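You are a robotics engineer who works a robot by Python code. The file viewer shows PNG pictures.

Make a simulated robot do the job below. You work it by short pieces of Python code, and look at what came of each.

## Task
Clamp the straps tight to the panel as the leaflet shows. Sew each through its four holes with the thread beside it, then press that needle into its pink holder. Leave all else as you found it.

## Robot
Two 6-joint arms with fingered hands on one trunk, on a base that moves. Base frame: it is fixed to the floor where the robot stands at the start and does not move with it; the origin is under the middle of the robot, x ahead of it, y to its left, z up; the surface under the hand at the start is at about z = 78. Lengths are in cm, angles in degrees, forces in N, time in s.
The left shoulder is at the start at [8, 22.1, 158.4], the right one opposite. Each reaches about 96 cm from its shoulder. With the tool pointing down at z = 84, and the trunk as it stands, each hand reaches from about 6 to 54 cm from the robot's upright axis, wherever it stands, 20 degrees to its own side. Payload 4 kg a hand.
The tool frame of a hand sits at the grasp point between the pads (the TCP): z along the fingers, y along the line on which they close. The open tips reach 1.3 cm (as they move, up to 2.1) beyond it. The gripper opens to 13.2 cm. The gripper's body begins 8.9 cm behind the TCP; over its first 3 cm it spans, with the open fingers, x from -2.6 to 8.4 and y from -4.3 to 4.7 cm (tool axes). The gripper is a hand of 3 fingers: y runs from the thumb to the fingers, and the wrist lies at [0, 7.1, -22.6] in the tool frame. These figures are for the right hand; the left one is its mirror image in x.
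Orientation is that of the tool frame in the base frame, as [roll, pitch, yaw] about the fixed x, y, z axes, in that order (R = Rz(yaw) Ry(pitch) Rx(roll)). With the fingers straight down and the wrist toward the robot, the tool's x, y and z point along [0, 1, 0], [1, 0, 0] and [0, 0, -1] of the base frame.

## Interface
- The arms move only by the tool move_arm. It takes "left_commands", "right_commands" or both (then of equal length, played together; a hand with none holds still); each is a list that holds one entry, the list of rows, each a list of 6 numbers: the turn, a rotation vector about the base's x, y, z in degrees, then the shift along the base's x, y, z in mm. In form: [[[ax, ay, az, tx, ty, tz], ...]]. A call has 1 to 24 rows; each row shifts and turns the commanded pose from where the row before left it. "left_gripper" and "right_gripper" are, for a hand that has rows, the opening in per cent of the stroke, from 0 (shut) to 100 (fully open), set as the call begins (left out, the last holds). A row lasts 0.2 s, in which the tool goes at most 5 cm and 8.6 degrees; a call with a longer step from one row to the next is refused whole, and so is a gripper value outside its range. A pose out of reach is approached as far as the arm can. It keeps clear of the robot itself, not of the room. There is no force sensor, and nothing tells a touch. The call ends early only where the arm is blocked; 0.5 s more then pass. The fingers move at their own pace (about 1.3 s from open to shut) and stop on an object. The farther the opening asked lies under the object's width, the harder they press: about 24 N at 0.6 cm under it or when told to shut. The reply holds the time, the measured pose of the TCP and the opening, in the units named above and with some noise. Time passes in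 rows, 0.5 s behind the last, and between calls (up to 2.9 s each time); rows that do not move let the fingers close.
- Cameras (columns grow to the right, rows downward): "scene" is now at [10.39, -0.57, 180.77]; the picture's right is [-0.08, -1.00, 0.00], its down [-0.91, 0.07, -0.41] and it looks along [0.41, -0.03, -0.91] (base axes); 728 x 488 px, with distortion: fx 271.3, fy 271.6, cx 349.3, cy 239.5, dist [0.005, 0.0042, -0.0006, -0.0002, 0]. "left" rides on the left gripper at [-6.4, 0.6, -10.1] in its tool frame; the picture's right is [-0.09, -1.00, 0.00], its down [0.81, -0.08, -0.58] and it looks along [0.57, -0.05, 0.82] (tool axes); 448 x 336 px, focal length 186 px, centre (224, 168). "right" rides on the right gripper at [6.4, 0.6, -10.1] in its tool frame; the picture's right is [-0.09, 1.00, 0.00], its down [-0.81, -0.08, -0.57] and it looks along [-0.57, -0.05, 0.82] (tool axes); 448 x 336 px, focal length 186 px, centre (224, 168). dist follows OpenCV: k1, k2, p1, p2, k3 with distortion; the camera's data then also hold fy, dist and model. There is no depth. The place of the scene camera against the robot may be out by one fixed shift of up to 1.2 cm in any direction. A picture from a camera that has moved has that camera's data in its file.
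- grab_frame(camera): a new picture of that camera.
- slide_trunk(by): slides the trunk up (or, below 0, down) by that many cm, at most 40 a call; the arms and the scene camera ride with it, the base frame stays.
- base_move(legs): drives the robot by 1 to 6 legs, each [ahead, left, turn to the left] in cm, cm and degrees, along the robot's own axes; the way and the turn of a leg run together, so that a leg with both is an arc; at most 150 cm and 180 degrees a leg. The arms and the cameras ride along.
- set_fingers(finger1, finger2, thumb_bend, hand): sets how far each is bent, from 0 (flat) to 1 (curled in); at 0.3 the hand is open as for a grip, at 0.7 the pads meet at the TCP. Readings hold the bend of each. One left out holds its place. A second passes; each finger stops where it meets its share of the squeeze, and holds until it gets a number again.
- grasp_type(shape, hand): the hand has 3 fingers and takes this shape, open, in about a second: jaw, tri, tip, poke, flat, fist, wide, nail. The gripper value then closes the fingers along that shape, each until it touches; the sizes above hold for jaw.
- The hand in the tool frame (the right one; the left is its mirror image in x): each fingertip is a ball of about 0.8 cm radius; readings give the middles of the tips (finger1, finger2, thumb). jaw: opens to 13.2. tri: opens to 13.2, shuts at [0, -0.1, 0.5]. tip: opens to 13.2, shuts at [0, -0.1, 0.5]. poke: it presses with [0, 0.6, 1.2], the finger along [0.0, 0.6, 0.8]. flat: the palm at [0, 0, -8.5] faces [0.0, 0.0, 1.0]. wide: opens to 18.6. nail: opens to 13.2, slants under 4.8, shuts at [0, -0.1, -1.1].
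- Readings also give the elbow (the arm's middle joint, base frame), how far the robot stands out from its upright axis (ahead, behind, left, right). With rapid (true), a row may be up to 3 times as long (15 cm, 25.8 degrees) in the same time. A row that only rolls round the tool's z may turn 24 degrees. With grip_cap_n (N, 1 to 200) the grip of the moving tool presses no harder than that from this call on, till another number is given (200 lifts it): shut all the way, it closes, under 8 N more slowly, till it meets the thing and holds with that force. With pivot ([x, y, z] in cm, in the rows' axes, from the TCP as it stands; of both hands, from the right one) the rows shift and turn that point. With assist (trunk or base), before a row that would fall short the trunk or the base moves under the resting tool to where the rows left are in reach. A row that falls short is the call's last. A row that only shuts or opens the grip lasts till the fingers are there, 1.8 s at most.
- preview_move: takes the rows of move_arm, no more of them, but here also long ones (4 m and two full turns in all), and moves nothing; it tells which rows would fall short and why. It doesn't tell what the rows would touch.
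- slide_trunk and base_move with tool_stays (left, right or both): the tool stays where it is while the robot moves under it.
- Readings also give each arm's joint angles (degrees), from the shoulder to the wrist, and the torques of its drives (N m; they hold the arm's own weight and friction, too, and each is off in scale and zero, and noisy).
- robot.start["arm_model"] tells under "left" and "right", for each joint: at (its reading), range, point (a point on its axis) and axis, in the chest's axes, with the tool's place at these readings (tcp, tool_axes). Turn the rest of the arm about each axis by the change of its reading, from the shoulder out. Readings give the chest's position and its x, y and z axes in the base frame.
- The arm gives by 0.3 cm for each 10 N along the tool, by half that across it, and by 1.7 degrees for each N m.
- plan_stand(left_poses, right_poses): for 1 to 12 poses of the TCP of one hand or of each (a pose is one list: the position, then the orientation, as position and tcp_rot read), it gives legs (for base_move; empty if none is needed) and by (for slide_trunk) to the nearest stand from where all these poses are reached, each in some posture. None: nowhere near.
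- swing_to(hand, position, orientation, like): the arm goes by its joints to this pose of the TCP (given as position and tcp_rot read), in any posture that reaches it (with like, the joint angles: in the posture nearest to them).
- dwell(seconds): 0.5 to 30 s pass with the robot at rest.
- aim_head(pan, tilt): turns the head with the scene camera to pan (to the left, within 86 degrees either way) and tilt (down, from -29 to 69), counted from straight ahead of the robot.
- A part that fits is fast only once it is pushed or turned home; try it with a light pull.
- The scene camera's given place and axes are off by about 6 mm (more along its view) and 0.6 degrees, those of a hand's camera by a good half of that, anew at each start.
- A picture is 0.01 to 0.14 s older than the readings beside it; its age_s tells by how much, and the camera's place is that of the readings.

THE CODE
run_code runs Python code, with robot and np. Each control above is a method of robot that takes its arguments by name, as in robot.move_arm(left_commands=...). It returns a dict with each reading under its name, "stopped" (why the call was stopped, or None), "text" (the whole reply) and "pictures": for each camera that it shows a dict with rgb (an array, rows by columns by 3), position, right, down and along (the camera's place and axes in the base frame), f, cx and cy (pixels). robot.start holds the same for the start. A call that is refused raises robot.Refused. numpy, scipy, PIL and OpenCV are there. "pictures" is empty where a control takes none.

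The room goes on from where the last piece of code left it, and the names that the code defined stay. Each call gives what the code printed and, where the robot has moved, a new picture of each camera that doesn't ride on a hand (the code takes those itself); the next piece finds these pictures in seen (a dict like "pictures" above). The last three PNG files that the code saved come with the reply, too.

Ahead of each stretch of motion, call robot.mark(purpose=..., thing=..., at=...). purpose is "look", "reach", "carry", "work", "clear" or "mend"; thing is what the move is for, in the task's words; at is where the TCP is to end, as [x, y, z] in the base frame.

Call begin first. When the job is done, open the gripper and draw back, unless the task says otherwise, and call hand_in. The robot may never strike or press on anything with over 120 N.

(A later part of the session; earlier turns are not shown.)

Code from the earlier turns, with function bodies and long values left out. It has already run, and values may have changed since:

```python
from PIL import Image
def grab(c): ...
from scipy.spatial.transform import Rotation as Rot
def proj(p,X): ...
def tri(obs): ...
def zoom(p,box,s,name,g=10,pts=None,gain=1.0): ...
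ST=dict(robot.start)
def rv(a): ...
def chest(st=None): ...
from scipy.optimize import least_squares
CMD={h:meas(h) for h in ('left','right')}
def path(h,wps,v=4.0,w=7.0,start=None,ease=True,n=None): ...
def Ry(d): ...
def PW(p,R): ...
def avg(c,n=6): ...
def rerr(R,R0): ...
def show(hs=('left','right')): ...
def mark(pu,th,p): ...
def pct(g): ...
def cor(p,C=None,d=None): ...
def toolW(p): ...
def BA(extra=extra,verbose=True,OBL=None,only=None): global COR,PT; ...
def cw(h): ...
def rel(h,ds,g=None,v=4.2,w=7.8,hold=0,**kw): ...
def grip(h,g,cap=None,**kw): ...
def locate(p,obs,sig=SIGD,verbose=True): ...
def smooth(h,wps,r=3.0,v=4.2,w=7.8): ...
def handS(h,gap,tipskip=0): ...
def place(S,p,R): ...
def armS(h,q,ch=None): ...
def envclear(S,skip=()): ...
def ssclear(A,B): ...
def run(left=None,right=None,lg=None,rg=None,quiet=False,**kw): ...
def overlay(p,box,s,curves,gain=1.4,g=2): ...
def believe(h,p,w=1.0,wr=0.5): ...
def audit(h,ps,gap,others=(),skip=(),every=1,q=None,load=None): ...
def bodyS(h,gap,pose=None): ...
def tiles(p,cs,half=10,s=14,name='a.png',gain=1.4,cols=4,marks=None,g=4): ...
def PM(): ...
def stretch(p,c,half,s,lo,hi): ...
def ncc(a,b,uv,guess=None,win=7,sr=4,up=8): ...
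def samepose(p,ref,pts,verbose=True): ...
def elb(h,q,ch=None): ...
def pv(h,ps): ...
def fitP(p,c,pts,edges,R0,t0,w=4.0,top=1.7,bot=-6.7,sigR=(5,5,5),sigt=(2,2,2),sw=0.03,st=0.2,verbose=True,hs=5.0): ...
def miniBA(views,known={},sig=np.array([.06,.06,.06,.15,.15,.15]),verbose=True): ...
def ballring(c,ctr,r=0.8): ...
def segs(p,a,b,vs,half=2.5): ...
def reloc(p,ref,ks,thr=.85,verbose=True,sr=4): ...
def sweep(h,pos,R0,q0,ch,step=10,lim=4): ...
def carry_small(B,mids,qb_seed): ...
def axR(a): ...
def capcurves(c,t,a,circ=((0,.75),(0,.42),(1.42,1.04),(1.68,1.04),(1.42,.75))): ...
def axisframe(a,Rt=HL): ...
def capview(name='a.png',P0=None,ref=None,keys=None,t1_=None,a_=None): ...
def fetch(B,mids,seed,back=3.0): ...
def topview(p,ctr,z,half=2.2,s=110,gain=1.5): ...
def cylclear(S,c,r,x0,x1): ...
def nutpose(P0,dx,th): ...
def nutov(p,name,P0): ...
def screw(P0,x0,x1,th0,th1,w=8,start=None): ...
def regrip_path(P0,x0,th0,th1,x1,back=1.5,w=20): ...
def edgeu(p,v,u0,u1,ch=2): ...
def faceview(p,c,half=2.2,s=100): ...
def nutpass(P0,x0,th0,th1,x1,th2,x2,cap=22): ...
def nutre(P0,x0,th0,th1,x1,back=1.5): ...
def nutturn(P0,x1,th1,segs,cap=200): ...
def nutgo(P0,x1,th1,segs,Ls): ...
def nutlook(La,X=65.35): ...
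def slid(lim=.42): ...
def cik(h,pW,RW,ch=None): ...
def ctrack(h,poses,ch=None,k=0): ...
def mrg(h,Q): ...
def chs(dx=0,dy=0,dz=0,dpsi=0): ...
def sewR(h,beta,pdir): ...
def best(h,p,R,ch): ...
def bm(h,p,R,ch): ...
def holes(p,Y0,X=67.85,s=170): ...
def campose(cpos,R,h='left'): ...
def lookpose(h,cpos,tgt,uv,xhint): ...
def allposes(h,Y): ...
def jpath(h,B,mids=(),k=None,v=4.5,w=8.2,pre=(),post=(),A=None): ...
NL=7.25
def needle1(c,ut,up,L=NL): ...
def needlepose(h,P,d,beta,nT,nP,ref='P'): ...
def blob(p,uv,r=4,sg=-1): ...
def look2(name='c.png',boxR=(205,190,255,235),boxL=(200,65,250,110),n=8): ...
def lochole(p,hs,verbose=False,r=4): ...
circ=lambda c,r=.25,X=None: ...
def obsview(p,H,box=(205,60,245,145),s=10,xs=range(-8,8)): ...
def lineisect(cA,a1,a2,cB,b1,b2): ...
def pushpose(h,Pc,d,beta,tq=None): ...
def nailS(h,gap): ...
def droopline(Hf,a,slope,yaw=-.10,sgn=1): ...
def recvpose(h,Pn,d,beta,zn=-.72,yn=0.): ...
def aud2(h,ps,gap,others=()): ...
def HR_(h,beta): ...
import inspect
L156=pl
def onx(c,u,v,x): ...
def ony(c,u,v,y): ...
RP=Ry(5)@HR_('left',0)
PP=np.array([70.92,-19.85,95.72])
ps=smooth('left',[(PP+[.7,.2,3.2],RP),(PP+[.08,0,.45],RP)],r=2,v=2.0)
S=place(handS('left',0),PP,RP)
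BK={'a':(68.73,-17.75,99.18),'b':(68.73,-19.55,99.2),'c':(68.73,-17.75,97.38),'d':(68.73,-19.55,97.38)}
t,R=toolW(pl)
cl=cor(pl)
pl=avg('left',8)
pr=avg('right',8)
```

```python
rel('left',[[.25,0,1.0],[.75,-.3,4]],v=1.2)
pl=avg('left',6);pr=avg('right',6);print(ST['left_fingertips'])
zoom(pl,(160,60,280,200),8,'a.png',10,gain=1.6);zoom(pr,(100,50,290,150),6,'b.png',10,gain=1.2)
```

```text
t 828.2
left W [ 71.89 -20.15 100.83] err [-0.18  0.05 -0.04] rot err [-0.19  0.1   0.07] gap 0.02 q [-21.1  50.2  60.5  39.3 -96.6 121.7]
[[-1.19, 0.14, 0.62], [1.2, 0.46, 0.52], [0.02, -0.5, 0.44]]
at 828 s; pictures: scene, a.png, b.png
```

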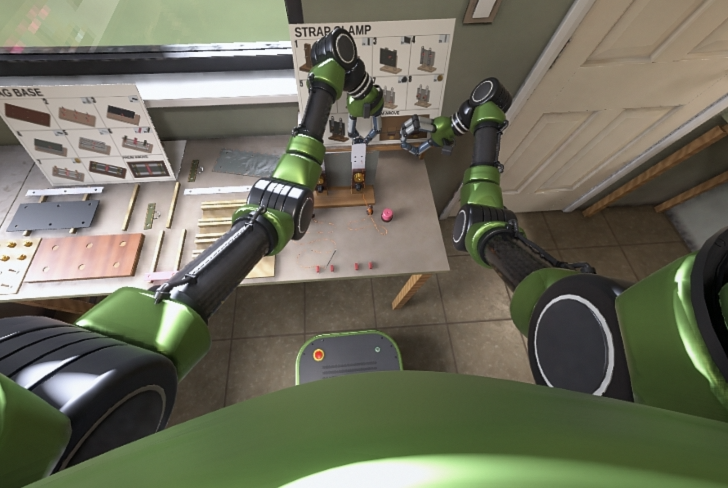

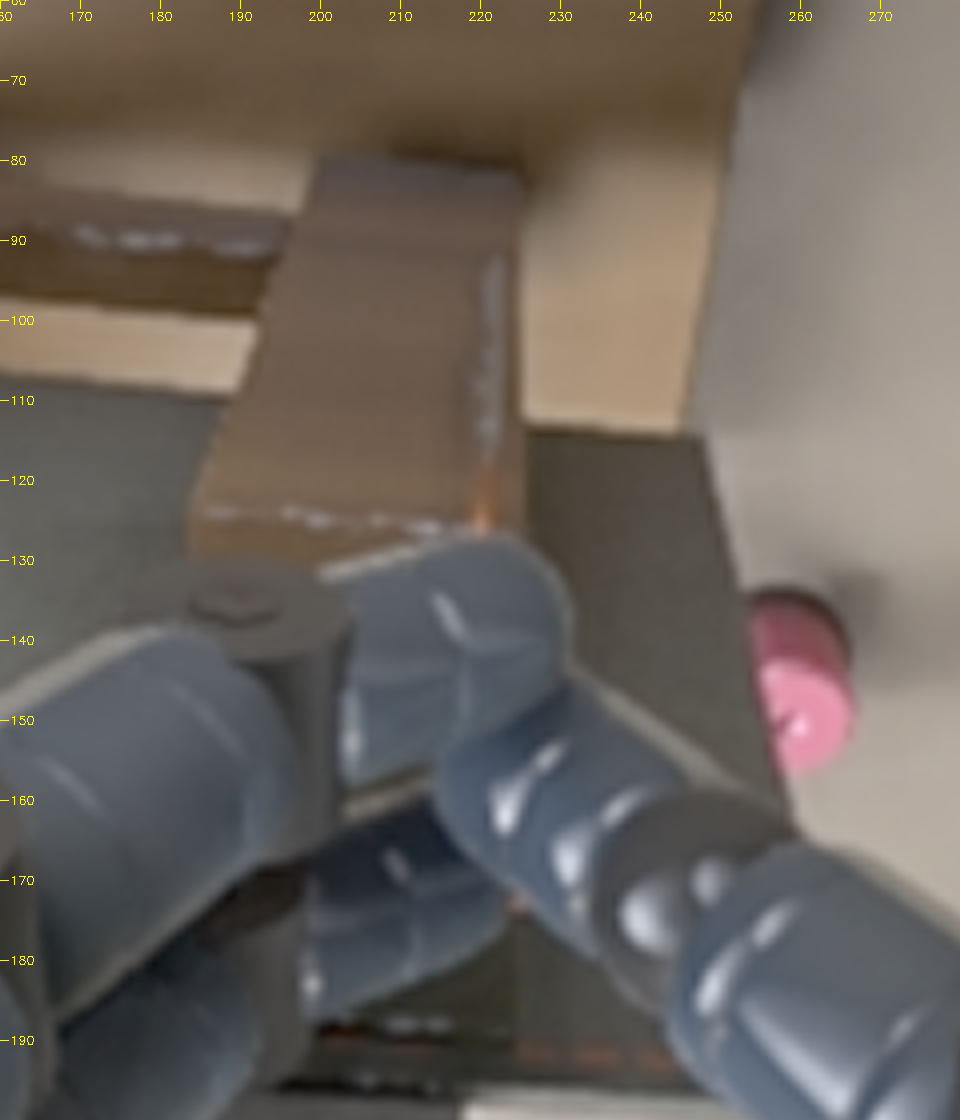

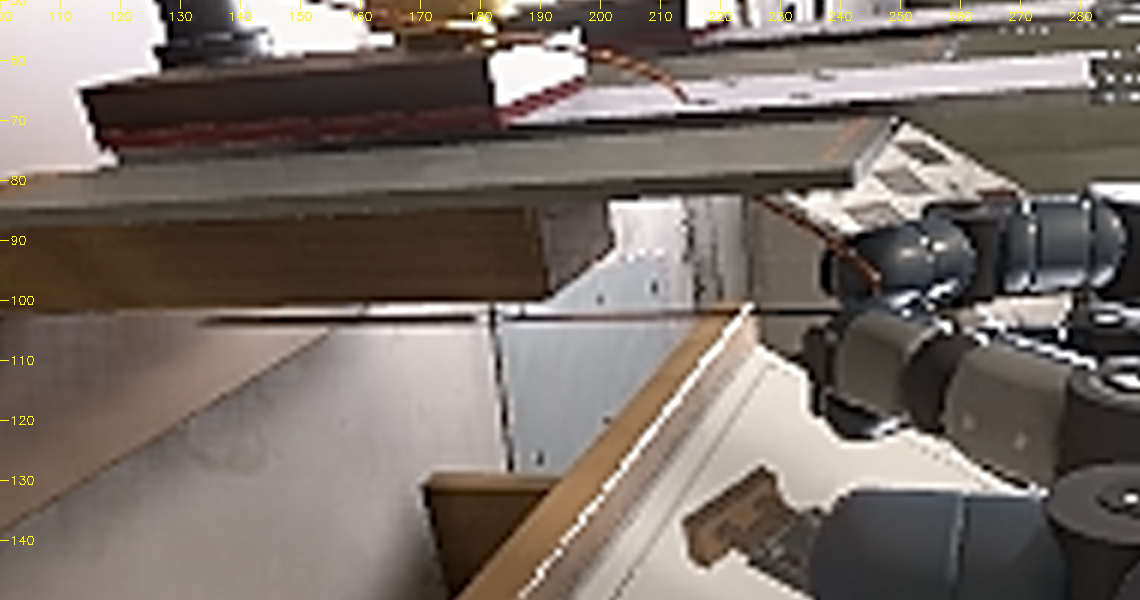

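```python
pr['d']=np.zeros(6);c=cor(pr)
for uv in ((133.5,103.3),(181,103),(239,101.7)): print(ony(c,*uv,-20.1))
def vertR(h,a,tilt=0):
    """needle hanging point down; hand level, from its own side, turned a deg toward +X"""
    s=1 if h=='right' else -1
    z=np.array([np.sin(np.radians(a)),s*np.cos(np.radians(a)),0]);x=np.array([0,0,1.])*s
    return np.array([x,np.cross(z,x),z]).T
ch=chest()
for a in (10,20,30,40,50):
    print(a,best('right',np.array([70.8,-29,107.2]),vertR('right',a),ch))
print(best('right',np.array([74.85,-17.75,97.2]),sewR('right',-55,[-1,0,0]),ch))
for b in (0,10,20): print(b,best('left',np.array([71.5,-29,117.5]),Ry(5)@HR_('left',b),ch))
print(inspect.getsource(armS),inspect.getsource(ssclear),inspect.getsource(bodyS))
```

```text
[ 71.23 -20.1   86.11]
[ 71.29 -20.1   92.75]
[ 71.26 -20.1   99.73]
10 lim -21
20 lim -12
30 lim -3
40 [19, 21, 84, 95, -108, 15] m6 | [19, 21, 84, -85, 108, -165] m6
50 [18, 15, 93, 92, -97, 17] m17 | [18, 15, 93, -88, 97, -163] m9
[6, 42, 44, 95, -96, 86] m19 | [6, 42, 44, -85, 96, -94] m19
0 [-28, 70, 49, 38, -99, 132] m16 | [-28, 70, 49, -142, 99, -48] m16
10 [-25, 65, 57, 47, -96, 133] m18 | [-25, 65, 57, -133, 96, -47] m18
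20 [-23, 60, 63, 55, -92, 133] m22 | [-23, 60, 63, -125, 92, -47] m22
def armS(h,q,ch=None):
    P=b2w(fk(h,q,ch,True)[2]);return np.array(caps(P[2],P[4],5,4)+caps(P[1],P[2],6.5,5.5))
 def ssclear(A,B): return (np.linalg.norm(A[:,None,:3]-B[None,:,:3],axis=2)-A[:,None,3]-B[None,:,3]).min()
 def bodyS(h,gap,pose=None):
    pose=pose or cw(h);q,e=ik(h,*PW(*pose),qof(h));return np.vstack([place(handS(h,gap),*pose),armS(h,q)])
at 828 s; pictures: none, as the robot has not moved
```

```python
def mj(ps_dense,n,start):
    """min-jerk timing along a dense list of base poses"""
    d=[start]+list(ps_dense);seg=[max(np.linalg.norm(b[0]-a[0])/4.2,np.degrees(Rot.from_matrix(b[1]@a[1].T).magnitude())/7.8,1e-7) for a,b in zip(d[:-1],d[1:])]
    T=np.r_[0,np.cumsum(seg)];out=[]
    for k in range(1,n+1):
        u=k/n;x=T[-1]*(u-np.sin(2*np.pi*u)/(2*np.pi))
        i=max(min(np.searchsorted(T,x-1e-9)-1,len(seg)-1),0);f=min((x-T[i])/seg[i],1);a,b=d[i],d[i+1]
        out.append((a[0]+f*(b[0]-a[0]),rv(f*Rot.from_matrix(b[1]@a[1].T).as_rotvec())@a[1]))
    return out
RL2=Ry(5)@HR_('left',10);PL2=np.array([71.7,-30,116.5])
pL=mj(smooth('left',[((72.6,-20.6,109),RP),(PL2,RL2)],r=4,v=.3,w=.6),18,CMD['left'])
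RV=vertR('right',50);PS_=np.array([71.0,-30,106.2])-4.0*RV[:,2]
pR=jpath('right',(PS_,RV),k=0)
audit('left',pL,0,every=3);print();audit('right',pR,1.8,others=[bodyS('left',0,(PL2,RL2))],every=2);print(len(pR))
```

```text
[ 72.1 -20.2 100.9] [-21.  52.  57.  39. -96. 121.]  env 1.3 stripR [] 
[ 72.2 -20.3 102.2] [-21.  53.  58.  39. -97. 122.]  env 1.7 stripR [] 
[ 72.4 -20.6 106.5] [ -21.   56.   59.   40. -100.  125.]  env 2.2 strapR [] 
[ 72.3 -24.  111.7] [ -23.   60.   58.   42. -100.  129.]  env 4.7 strapR [] 
[ 71.9 -28.1 115. ] [-25.  64.  56.  45. -96. 131.]  env 9.2 strapR [] 
[ 71.7 -29.9 116.4] [-26.  65.  55.  46. -95. 132.]  env 11.2 strapR [] 
[ 71.7 -30.  116.5] [-26.  65.  55.  46. -95. 132.]  env 11.3 strapR [] 

[ 71.4 -30.6 100.7] [  17.   37.   67.   39. -110.  -91.]  env 5.0 panelJ [8.7] 
[ 70.9 -30.9 101.5] [  19.   31.   74.   47. -110.  -75.]  env 5.6 panelJ [8.4] 
[ 70.4 -31.2 102.3] [  21.   26.   79.   55. -109.  -59.]  env 5.6 panelJ [8.4] 
[ 69.9 -31.5 103.1] [  22.   21.   84.   64. -108.  -43.]  env 5.5 panelJ [8.4] 
[ 69.3 -31.8 104. ] [  22.   17.   88.   72. -107.  -27.]  env 5.6 panelJ [8.3] 
[ 68.8 -32.1 104.8] [  23.   14.   91.   80. -105.  -11.]  env 6.1 panelJ [8.2] 
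[ 68.3 -32.3 105.6] [  23.   13.   94.   88. -104.    5.]  env 6.9 panelJ [8.0] 
[ 67.9 -32.6 106.2] [  24.   12.   94.   94. -102.   17.]  env 7.6 panelJ [7.8] 
15
at 828 s; pictures: none, as the robot has not moved
```

```python
mark('mend','right needle',PL2)
run(left=[CMD['left']]+pL,right=pR,rg=pct(1.8))
ps_=[grab('right') for i in range(3)]
pl=avg('left',6);pr=avg('right',6);print(ST['left_fingertips'],ST['right_fingertips'])
zoom(pl,(100,20,340,220),4.5,'a.png',10,gain=1.4);zoom(pr,(100,0,340,240),4.5,'b.png',10,gain=1.2)
```

```text
t 832.5
left W [ 71.72 -29.89 116.24] err [ 0.02  0.11 -0.26] rot err [-0.18  0.18  0.38] gap 0.02 q [-26.1  63.9  57.4  46.  -95.2 133.4]
right W [ 68.07 -32.59 106.15] err [ 0.14 -0.02 -0.05] rot err [-0.    0.02  0.12] gap 1.77 q [  23.9   11.8   95.1   94.  -102.6   17.1]
[[-1.19, 0.14, 0.62], [1.2, 0.46, 0.52], [0.02, -0.5, 0.44]] [[1.19, 1.65, -1.13], [-1.2, 1.76, -1.08], [0.01, -1.83, -1.28]]
at 833 s; pictures: scene, a.png, b.png
```

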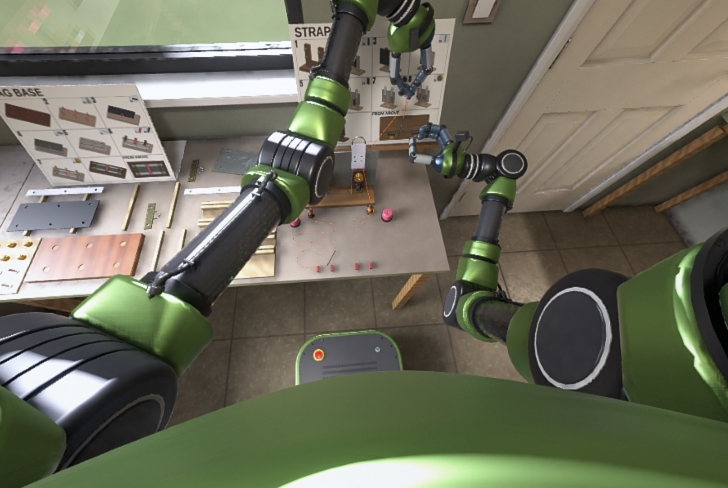

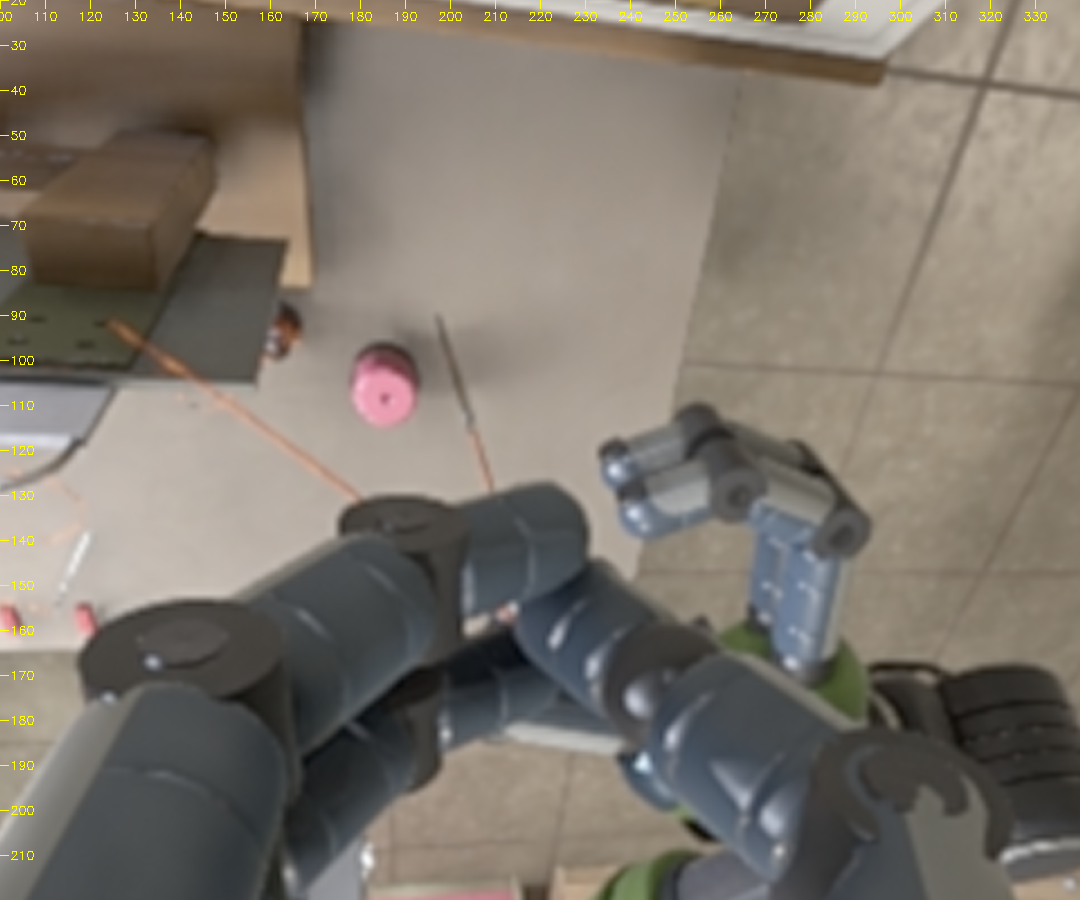

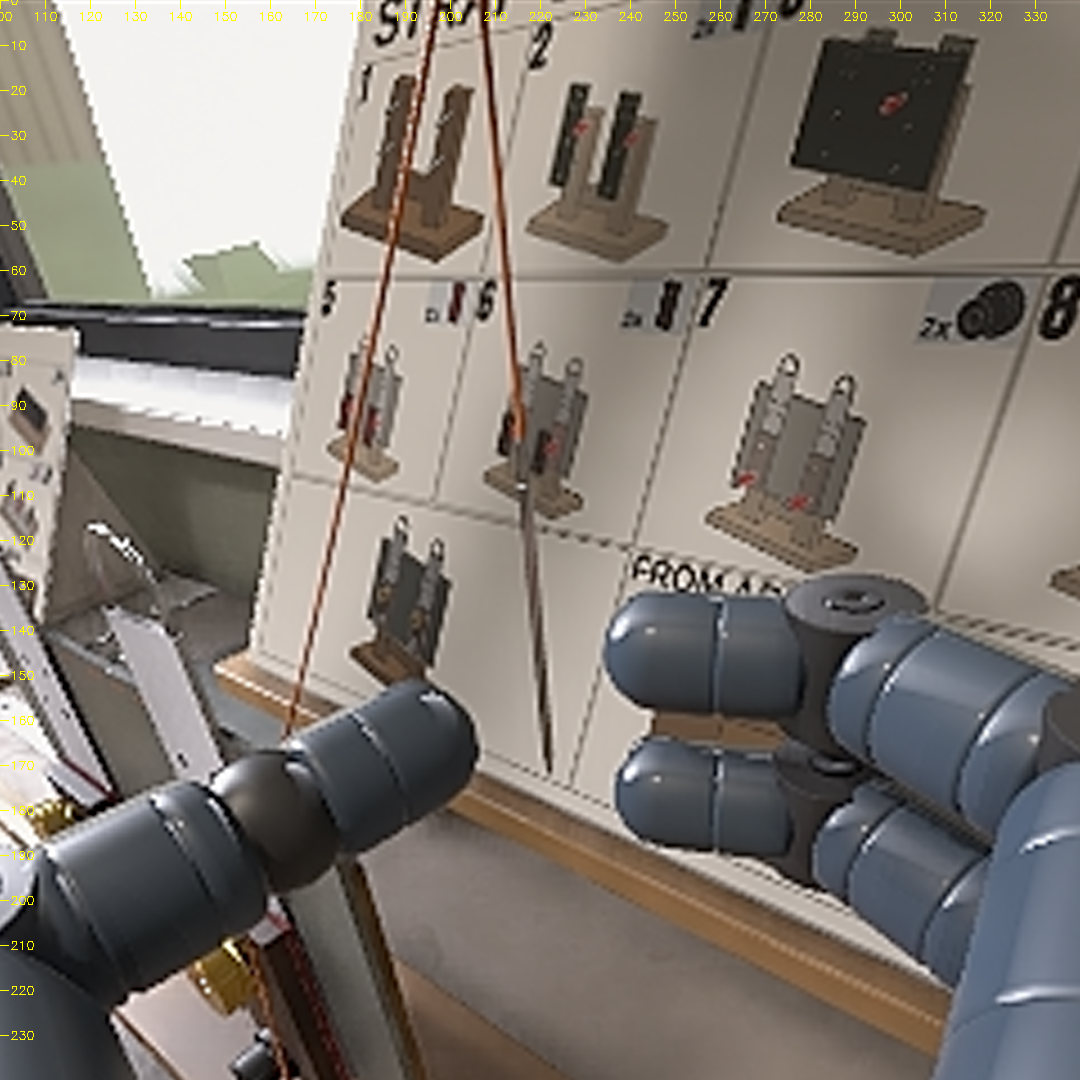

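```python
pl=avg('left',10);pr=avg('right',10);L158,R158=pl,pr
a=tiles(pr,[(215.5,100),(222,168)],half=12,s=20,name=None,cols=2,gain=1.3);b=tiles(pl,[(204.5,114),(197.5,92)],half=12,s=20,name=None,cols=2,gain=1.0)
Image.fromarray(np.vstack([a,b])).save('a.png')
cl,cr=cor(pl),cor(pr)
T_,e1=tri([(cl,204.7,115.5),(cr,215.4,97.5)]);P_,e2=tri([(cl,197.2,89.8),(cr,222.2,172)])
print(T_,e1,P_,e2,np.linalg.norm(T_-P_))
t,R=toolW(pr);print(t,cw('right')[0],'tool',R.T@(T_-t),R.T@(P_-t))
f=lambda x:np.r_[proj(cr,x)-(215.4,97.5),proj(cr,x-[0,0,NL])-(222.2,172)]
s=least_squares(f,T_);print(s.x,s.fun,R.T@(s.x-t))
```

```text
[ 71.15 -29.67 108.72] [[-0.1, 0.1], [0.2, 0.0]] [ 71.13 -29.41 101.4 ] [[-0.0, 0.0], [0.0, 0.0]] 7.326209171004763
[ 68.08 -32.59 106.15] [ 67.94 -32.57 106.2 ] tool [ 2.57 -0.26  4.24] [-4.75 -0.47  4.39]
[ 71.17 -29.53 108.7 ] [-0.89  0.11  1.14 -0.14] [ 2.55 -0.35  4.34]
at 836 s; pictures: a.png
```

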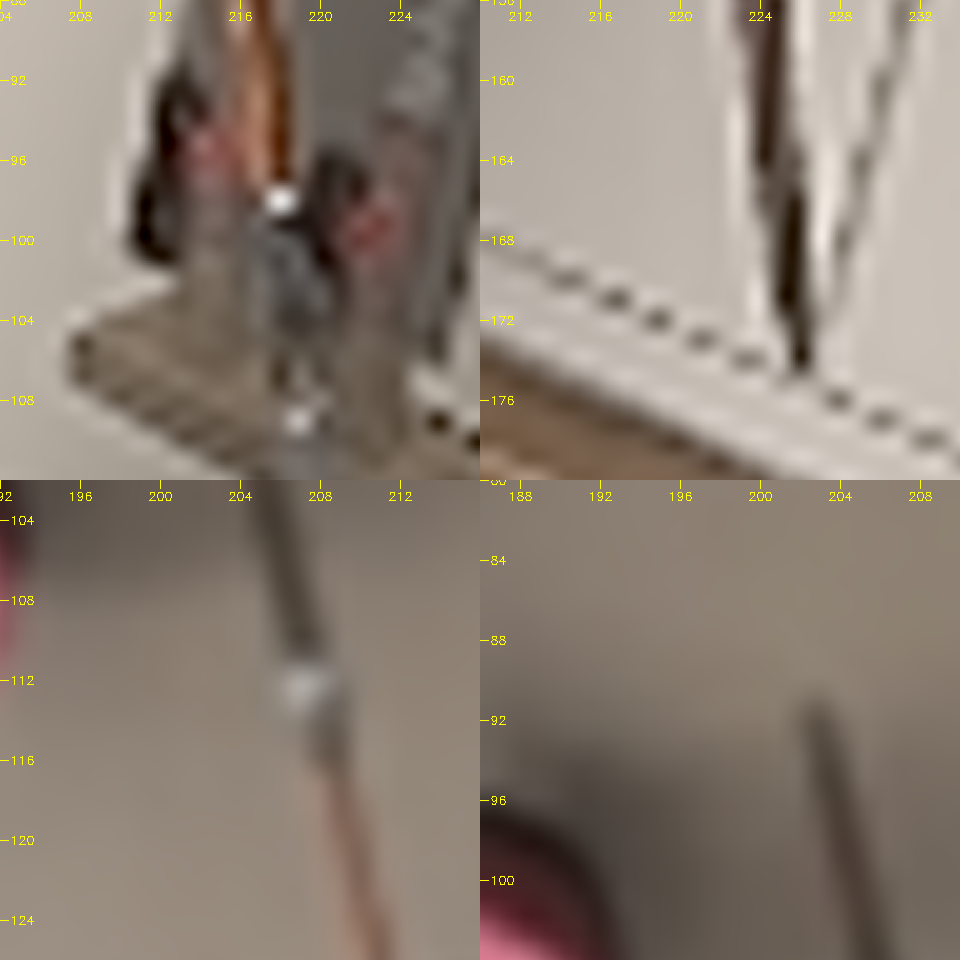

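```python
print(tri([(cl,208.5,116),(cr,218,97.5)]),tri([(cl,202.7,91),(cr,226,174.7)]))
pl=avg('left',10);pr=avg('right',10)
a=tiles(pr,[(215.5,100),(222,168)],half=12,s=20,name=None,cols=2,gain=1.3);b=tiles(pl,[(204.5,114),(197.5,92)],half=12,s=20,name=None,cols=2,gain=1.0)
Image.fromarray(np.vstack([a,b])).save('a.png')
```

```text
(array([ 71.11, -30.01, 108.76]), [[-0.3, 0.3], [0.6, 0.1]]) (array([ 71.01, -30.07, 101.42]), [[-0.3, 0.2], [0.5, 0.0]])
at 839 s; pictures: a.png
```

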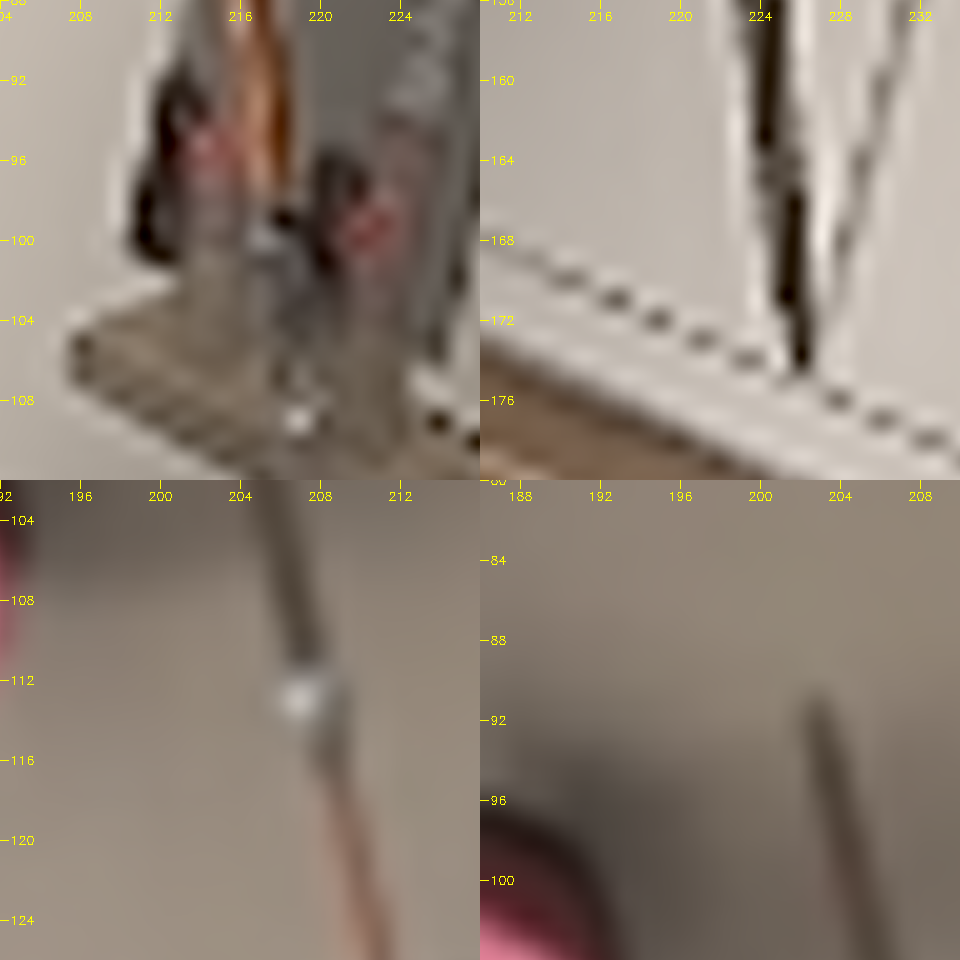

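```python
T_=np.array([71.11,-30.01,108.76]);P_=np.array([71.01,-30.07,101.42])
pr['d']=np.zeros(6);believe('right',pr)
G=T_-RV@np.array([1.55,-.12,-.88])
mark('mend','right needle',G)
run(right=mj(path('right',[PW(G,RV)],v=.2),6,CMD['right']))
pl=avg('left',10);pr=avg('right',10)
zoom(pl,(170,75,270,165),11,'a.png',10,gain=1.3);zoom(pr,(170,110,280,240),8,'b.png',10,gain=1.2)
```

```text
t 840.8
right W [ 71.79 -29.34 107.24] err [-0.07  0.2   0.03] rot err [-0.08  0.01  0.18] gap 1.77 q [ 18.7  15.7  91.5  92.4 -97.6  17.1]
at 841 s; pictures: scene, a.png, b.png
```

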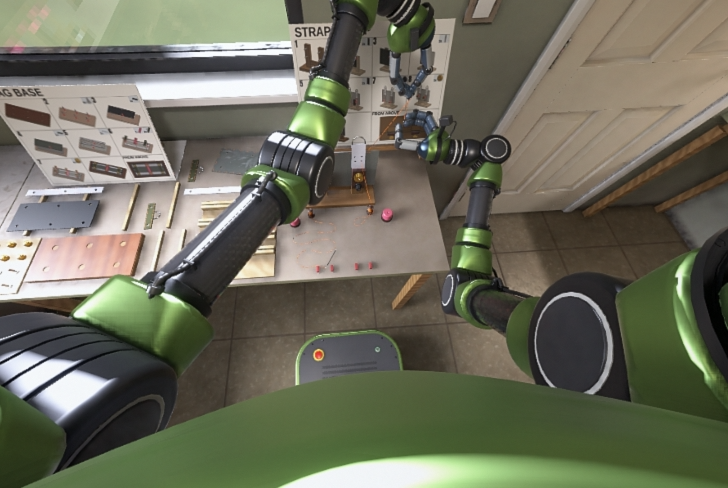

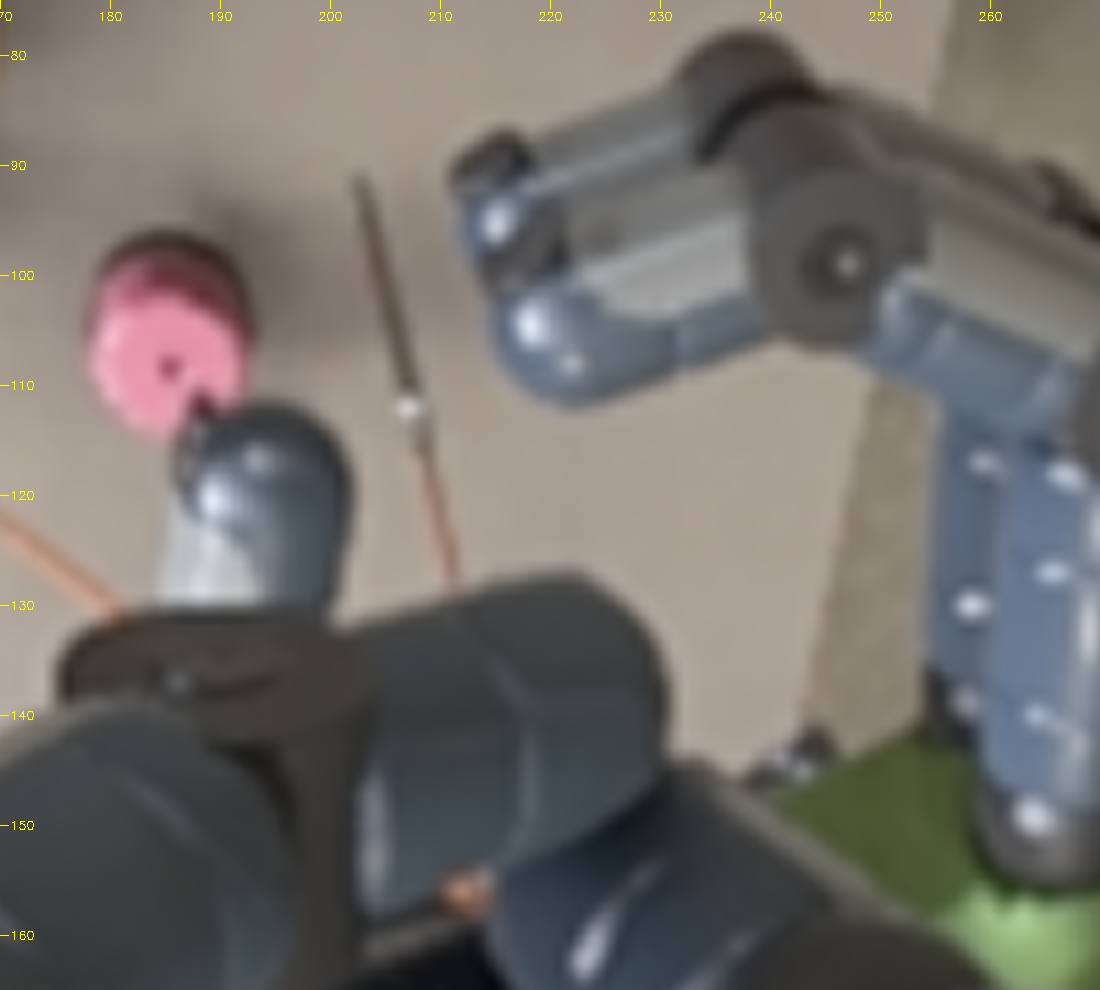

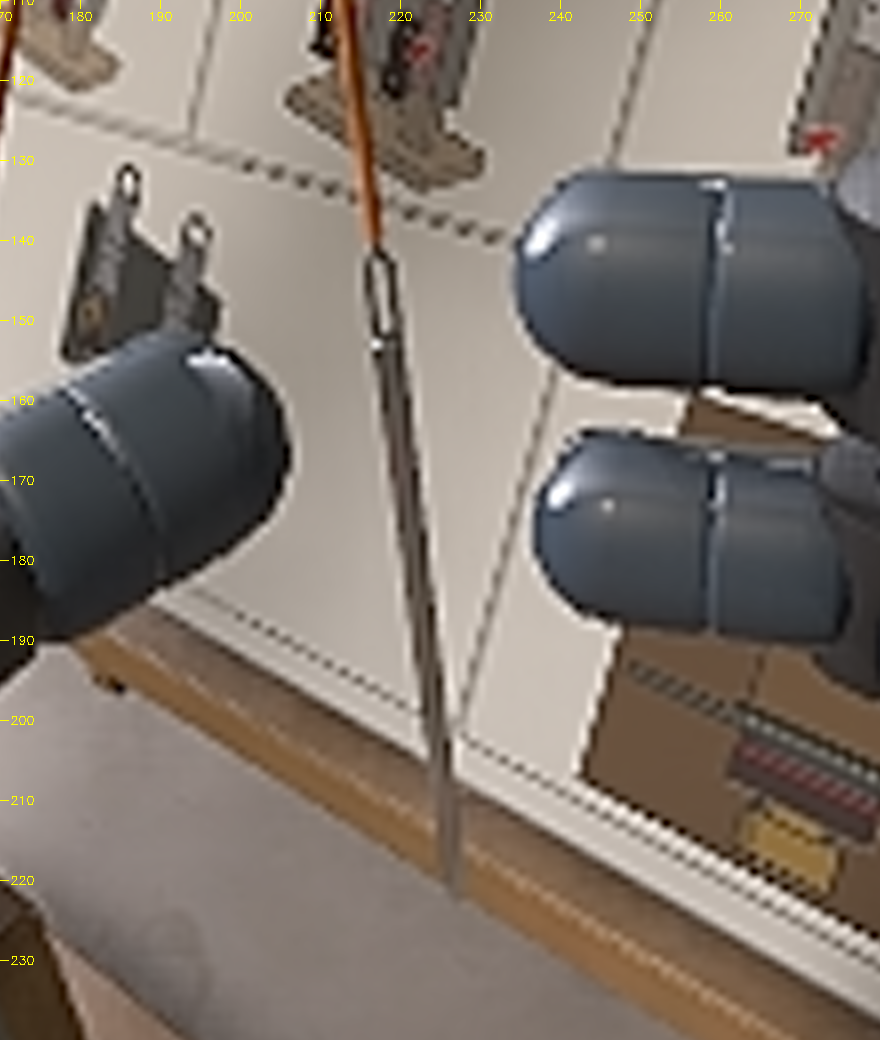

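```python
L159,R159=pl,pr;cl,cr=cor(pl),cor(pr);t,R=toolW(pr)
T2,e1=tri([(cl,208.3,116),(cr,217,141)]);P2,e2=tri([(cl,202.6,91),(cr,226.6,222)])
print(T2,e1,P2,e2,np.linalg.norm(T2-P2),'tool',R.T@(T2-t),R.T@(P2-t))
tips=[t+R@np.array(x) for x in ST['right_fingertips']]
cur=[]
for x in tips:
    d=x-cl['position'];d/=np.linalg.norm(d);a=np.cross(d,[0,1,0]);a/=np.linalg.norm(a);b=np.cross(d,a)
    cur.append((proj(cl,np.array([x+.8*(np.cos(k)*a+np.sin(k)*b) for k in np.linspace(0,6.28,40)])),(0,255,0)))
Image.fromarray(overlay(pl,(175,80,245,135),15,cur,gain=1.2,g=5)).save('a.png')
```

```text
[ 70.96 -30.07 108.78] [[-0.7, 0.6], [1.6, 0.2]] [ 70.92 -30.09 101.64] [[-0.8, 0.6], [1.6, 0.1]] 7.14272394482553 tool [ 1.54  0.02 -1.12] [-5.6  -0.   -1.16]
at 841 s; pictures: a.png
```

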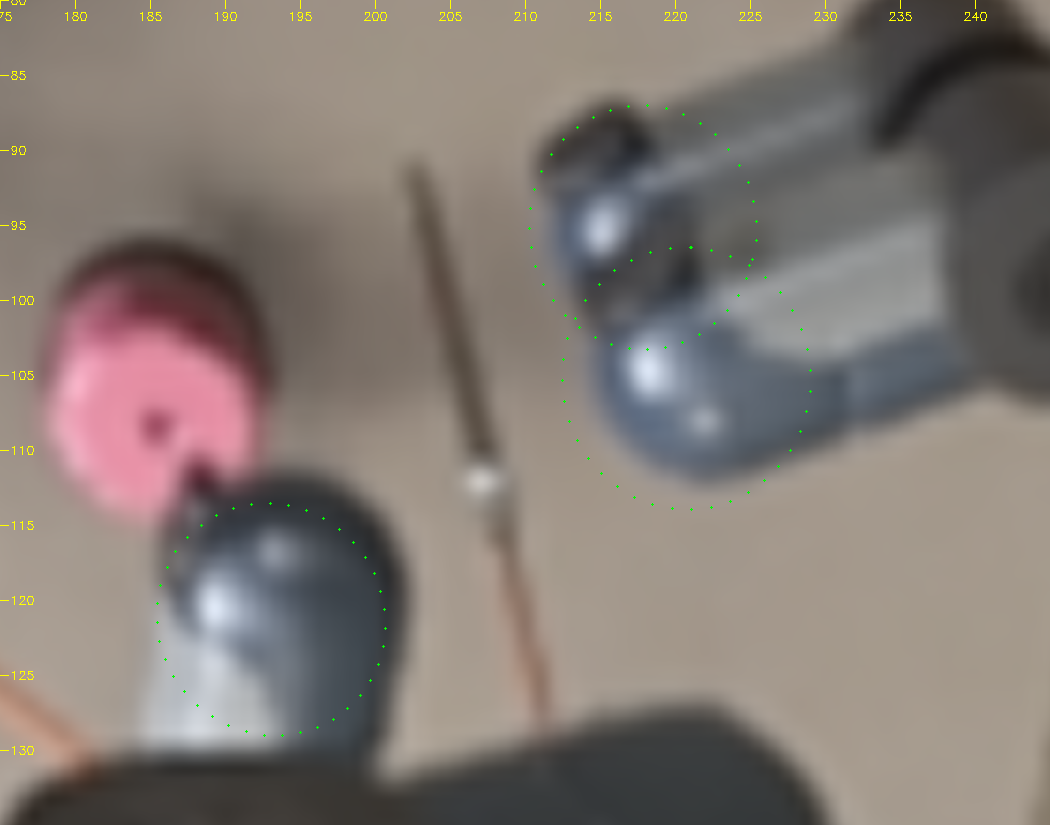

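```python
rel('right',[list(-.27*RV[:,2])],v=1,quiet=True)
grip('right',0,cap=5)
pl=avg('left',10);pr=avg('right',10)
zoom(pl,(170,75,270,165),11,'a.png',10,gain=1.3);zoom(pr,(170,110,280,240),8,'b.png',10,gain=1.2)
```

```text
t 845.9 gap 0.0 [[1.15, 0.39, -1.08], [-1.23, 0.46, -1.1], [0.01, -0.44, -1.3]] [0.76, 0.76, 0.62]
at 846 s; pictures: scene, a.png, b.png
```

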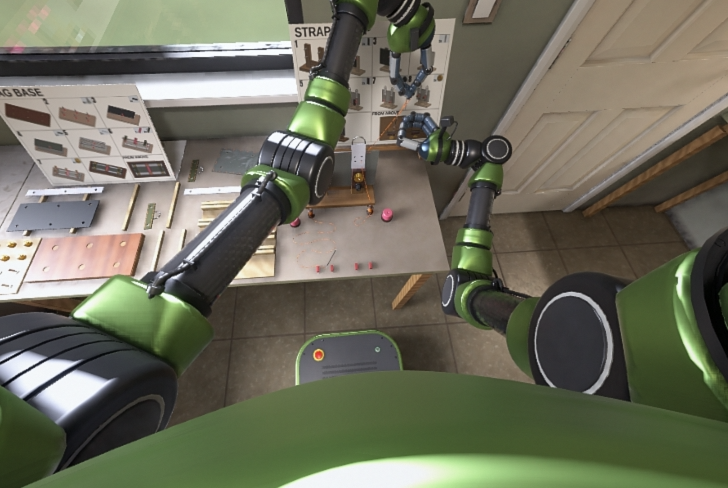

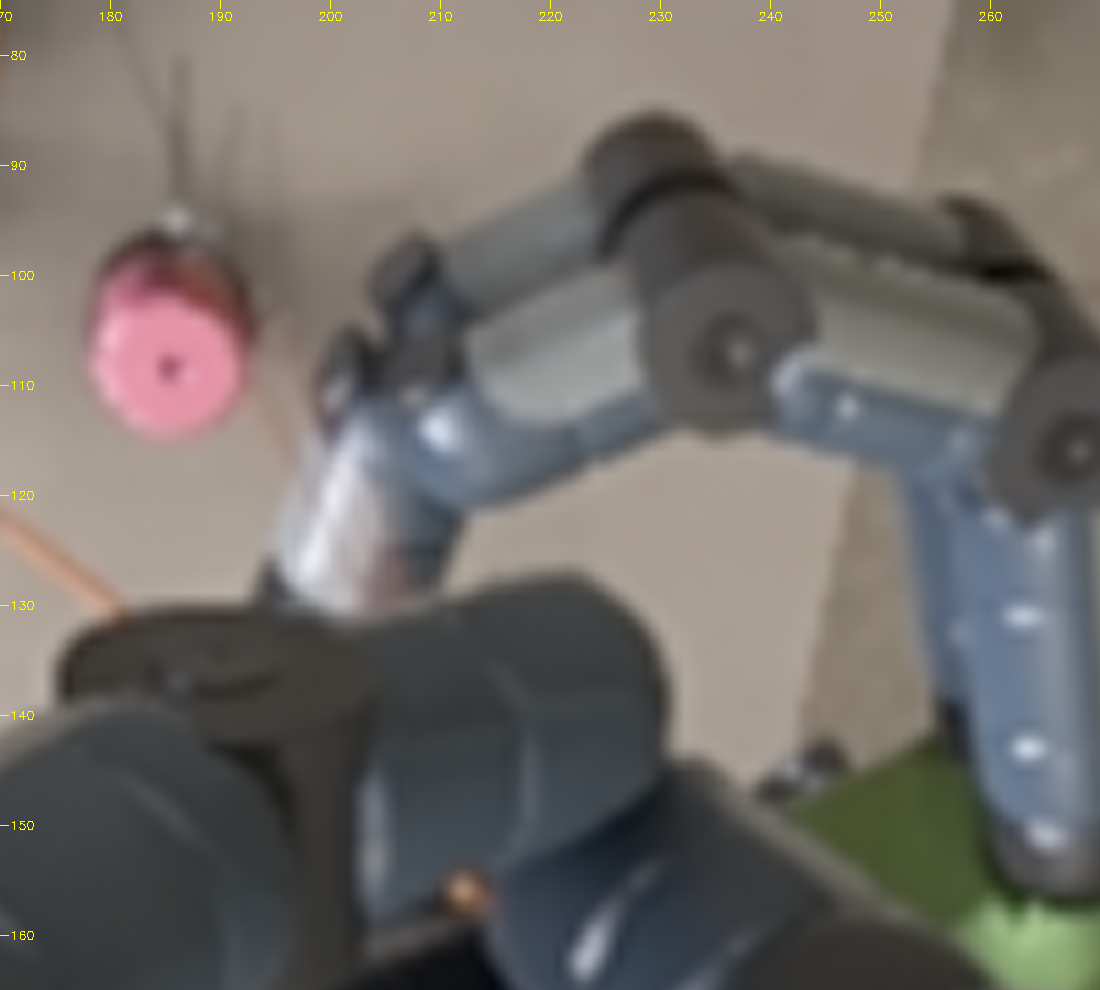

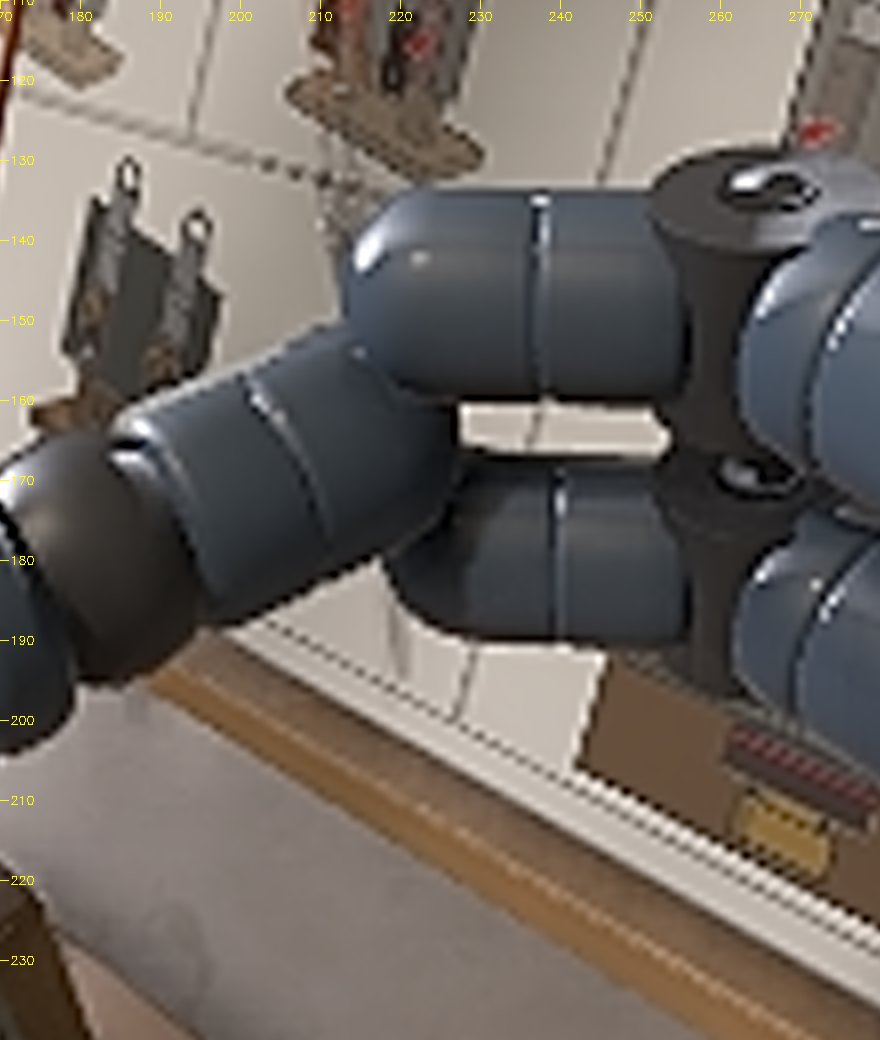

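```python
rel('right',[list(.33*RV[:,2])],g=1.5,v=1,hold=3)
print(ST['right_fingertips'])
pl=avg('left',10);pr=avg('right',10)
zoom(pl,(170,75,270,165),11,'a.png',10,gain=1.3);zoom(pr,(170,110,280,240),8,'b.png',10,gain=1.2)
```

```text
t 850.0
right W [ 71.85 -29.52 107.35] err [-0.05 -0.02  0.14] rot err [-0.14 -0.1   0.23] gap 1.36 q [ 18.6  15.9  91.3  92.4 -97.5  17.1]
[[1.23, 1.44, -0.98], [-1.2, 1.46, -1.14], [0.01, -1.64, -1.22]]
at 850 s; pictures: scene, a.png, b.png
```

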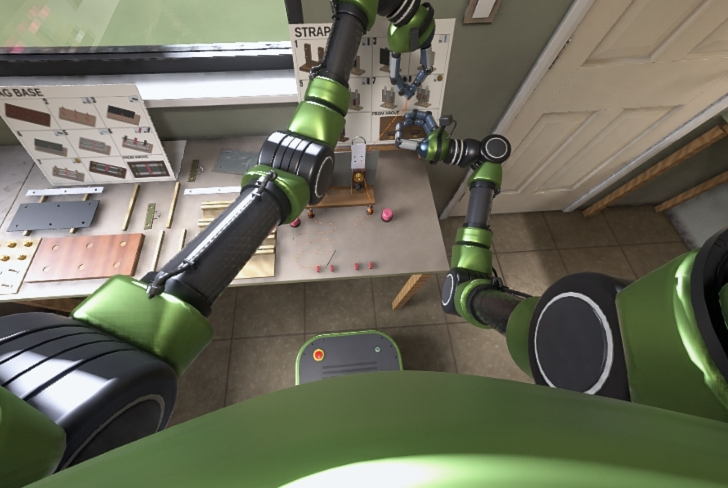

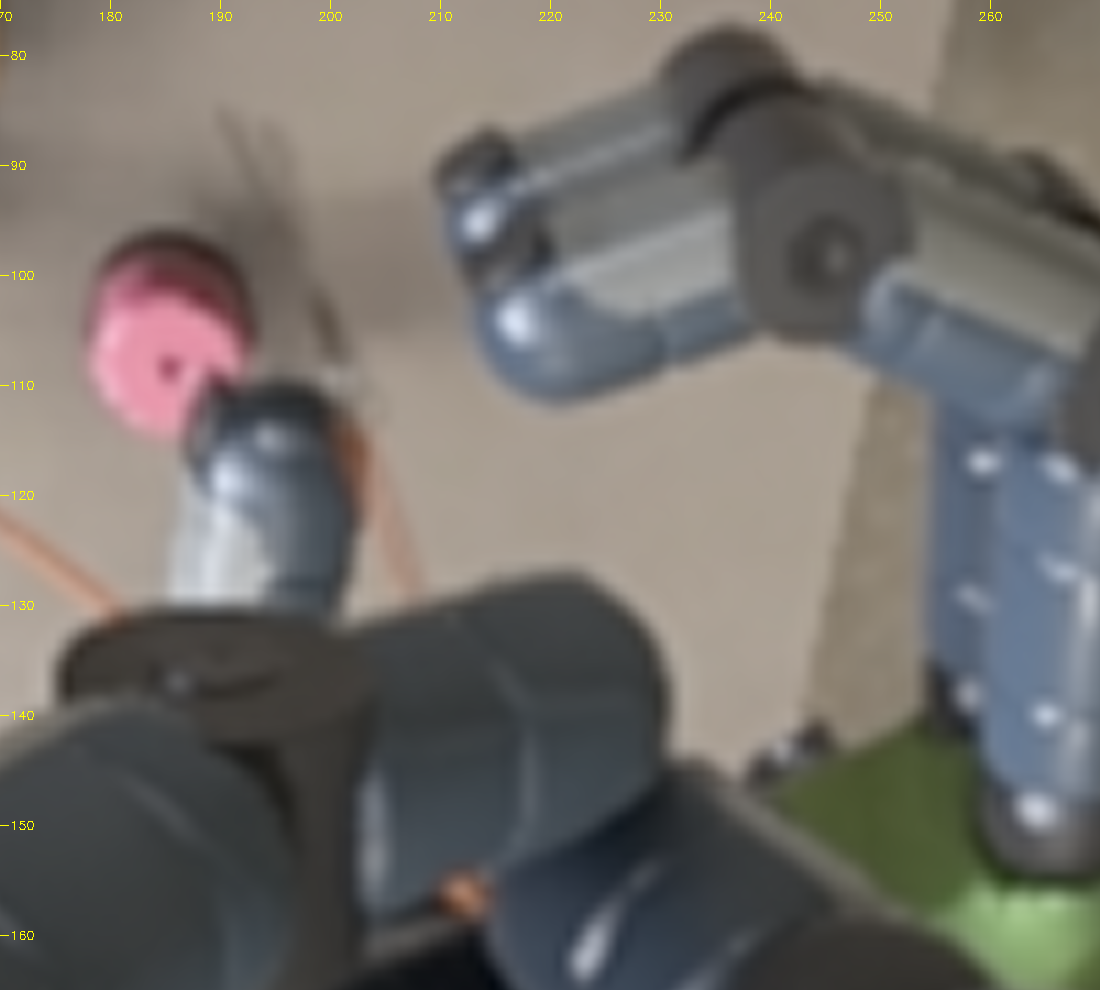

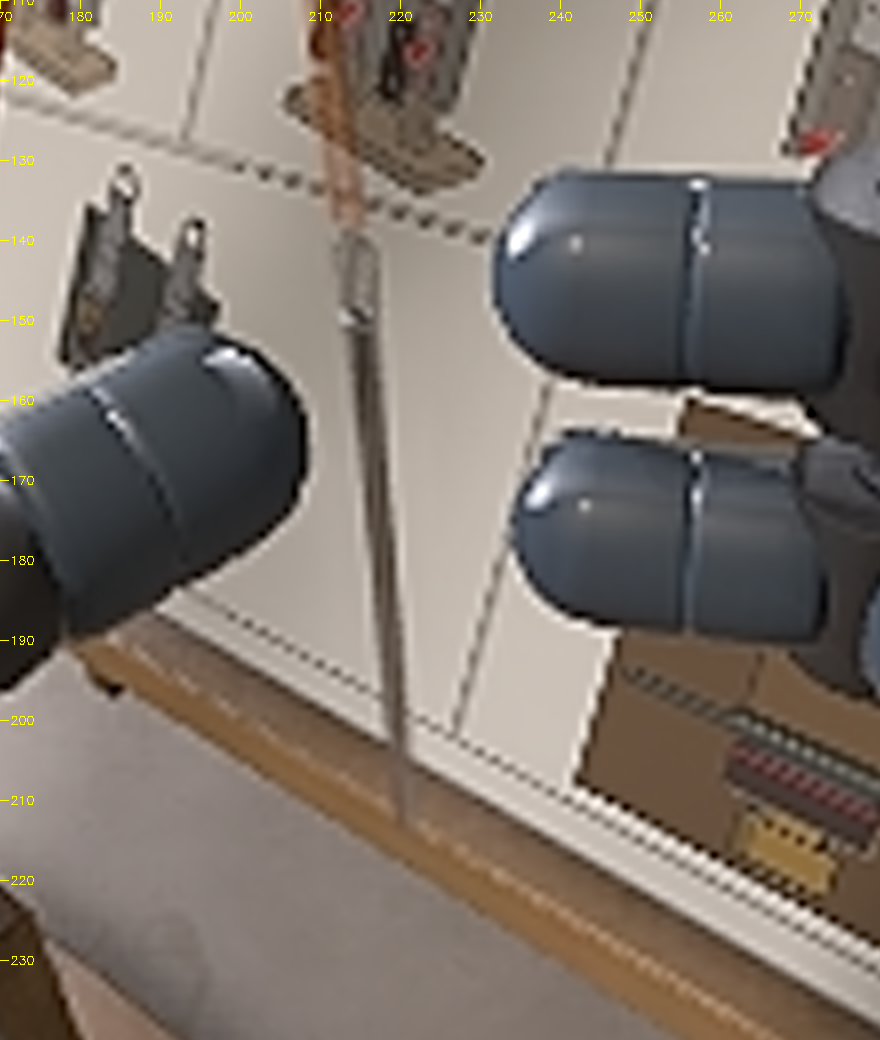

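```python
pl=avg('left',10);pr=avg('right',10)
zoom(pl,(175,80,245,135),15,'a.png',5,gain=1.2);zoom(pr,(190,125,260,230),10,'b.png',5,gain=1.2)
```

```text
at 854 s; pictures: a.png, b.png
```

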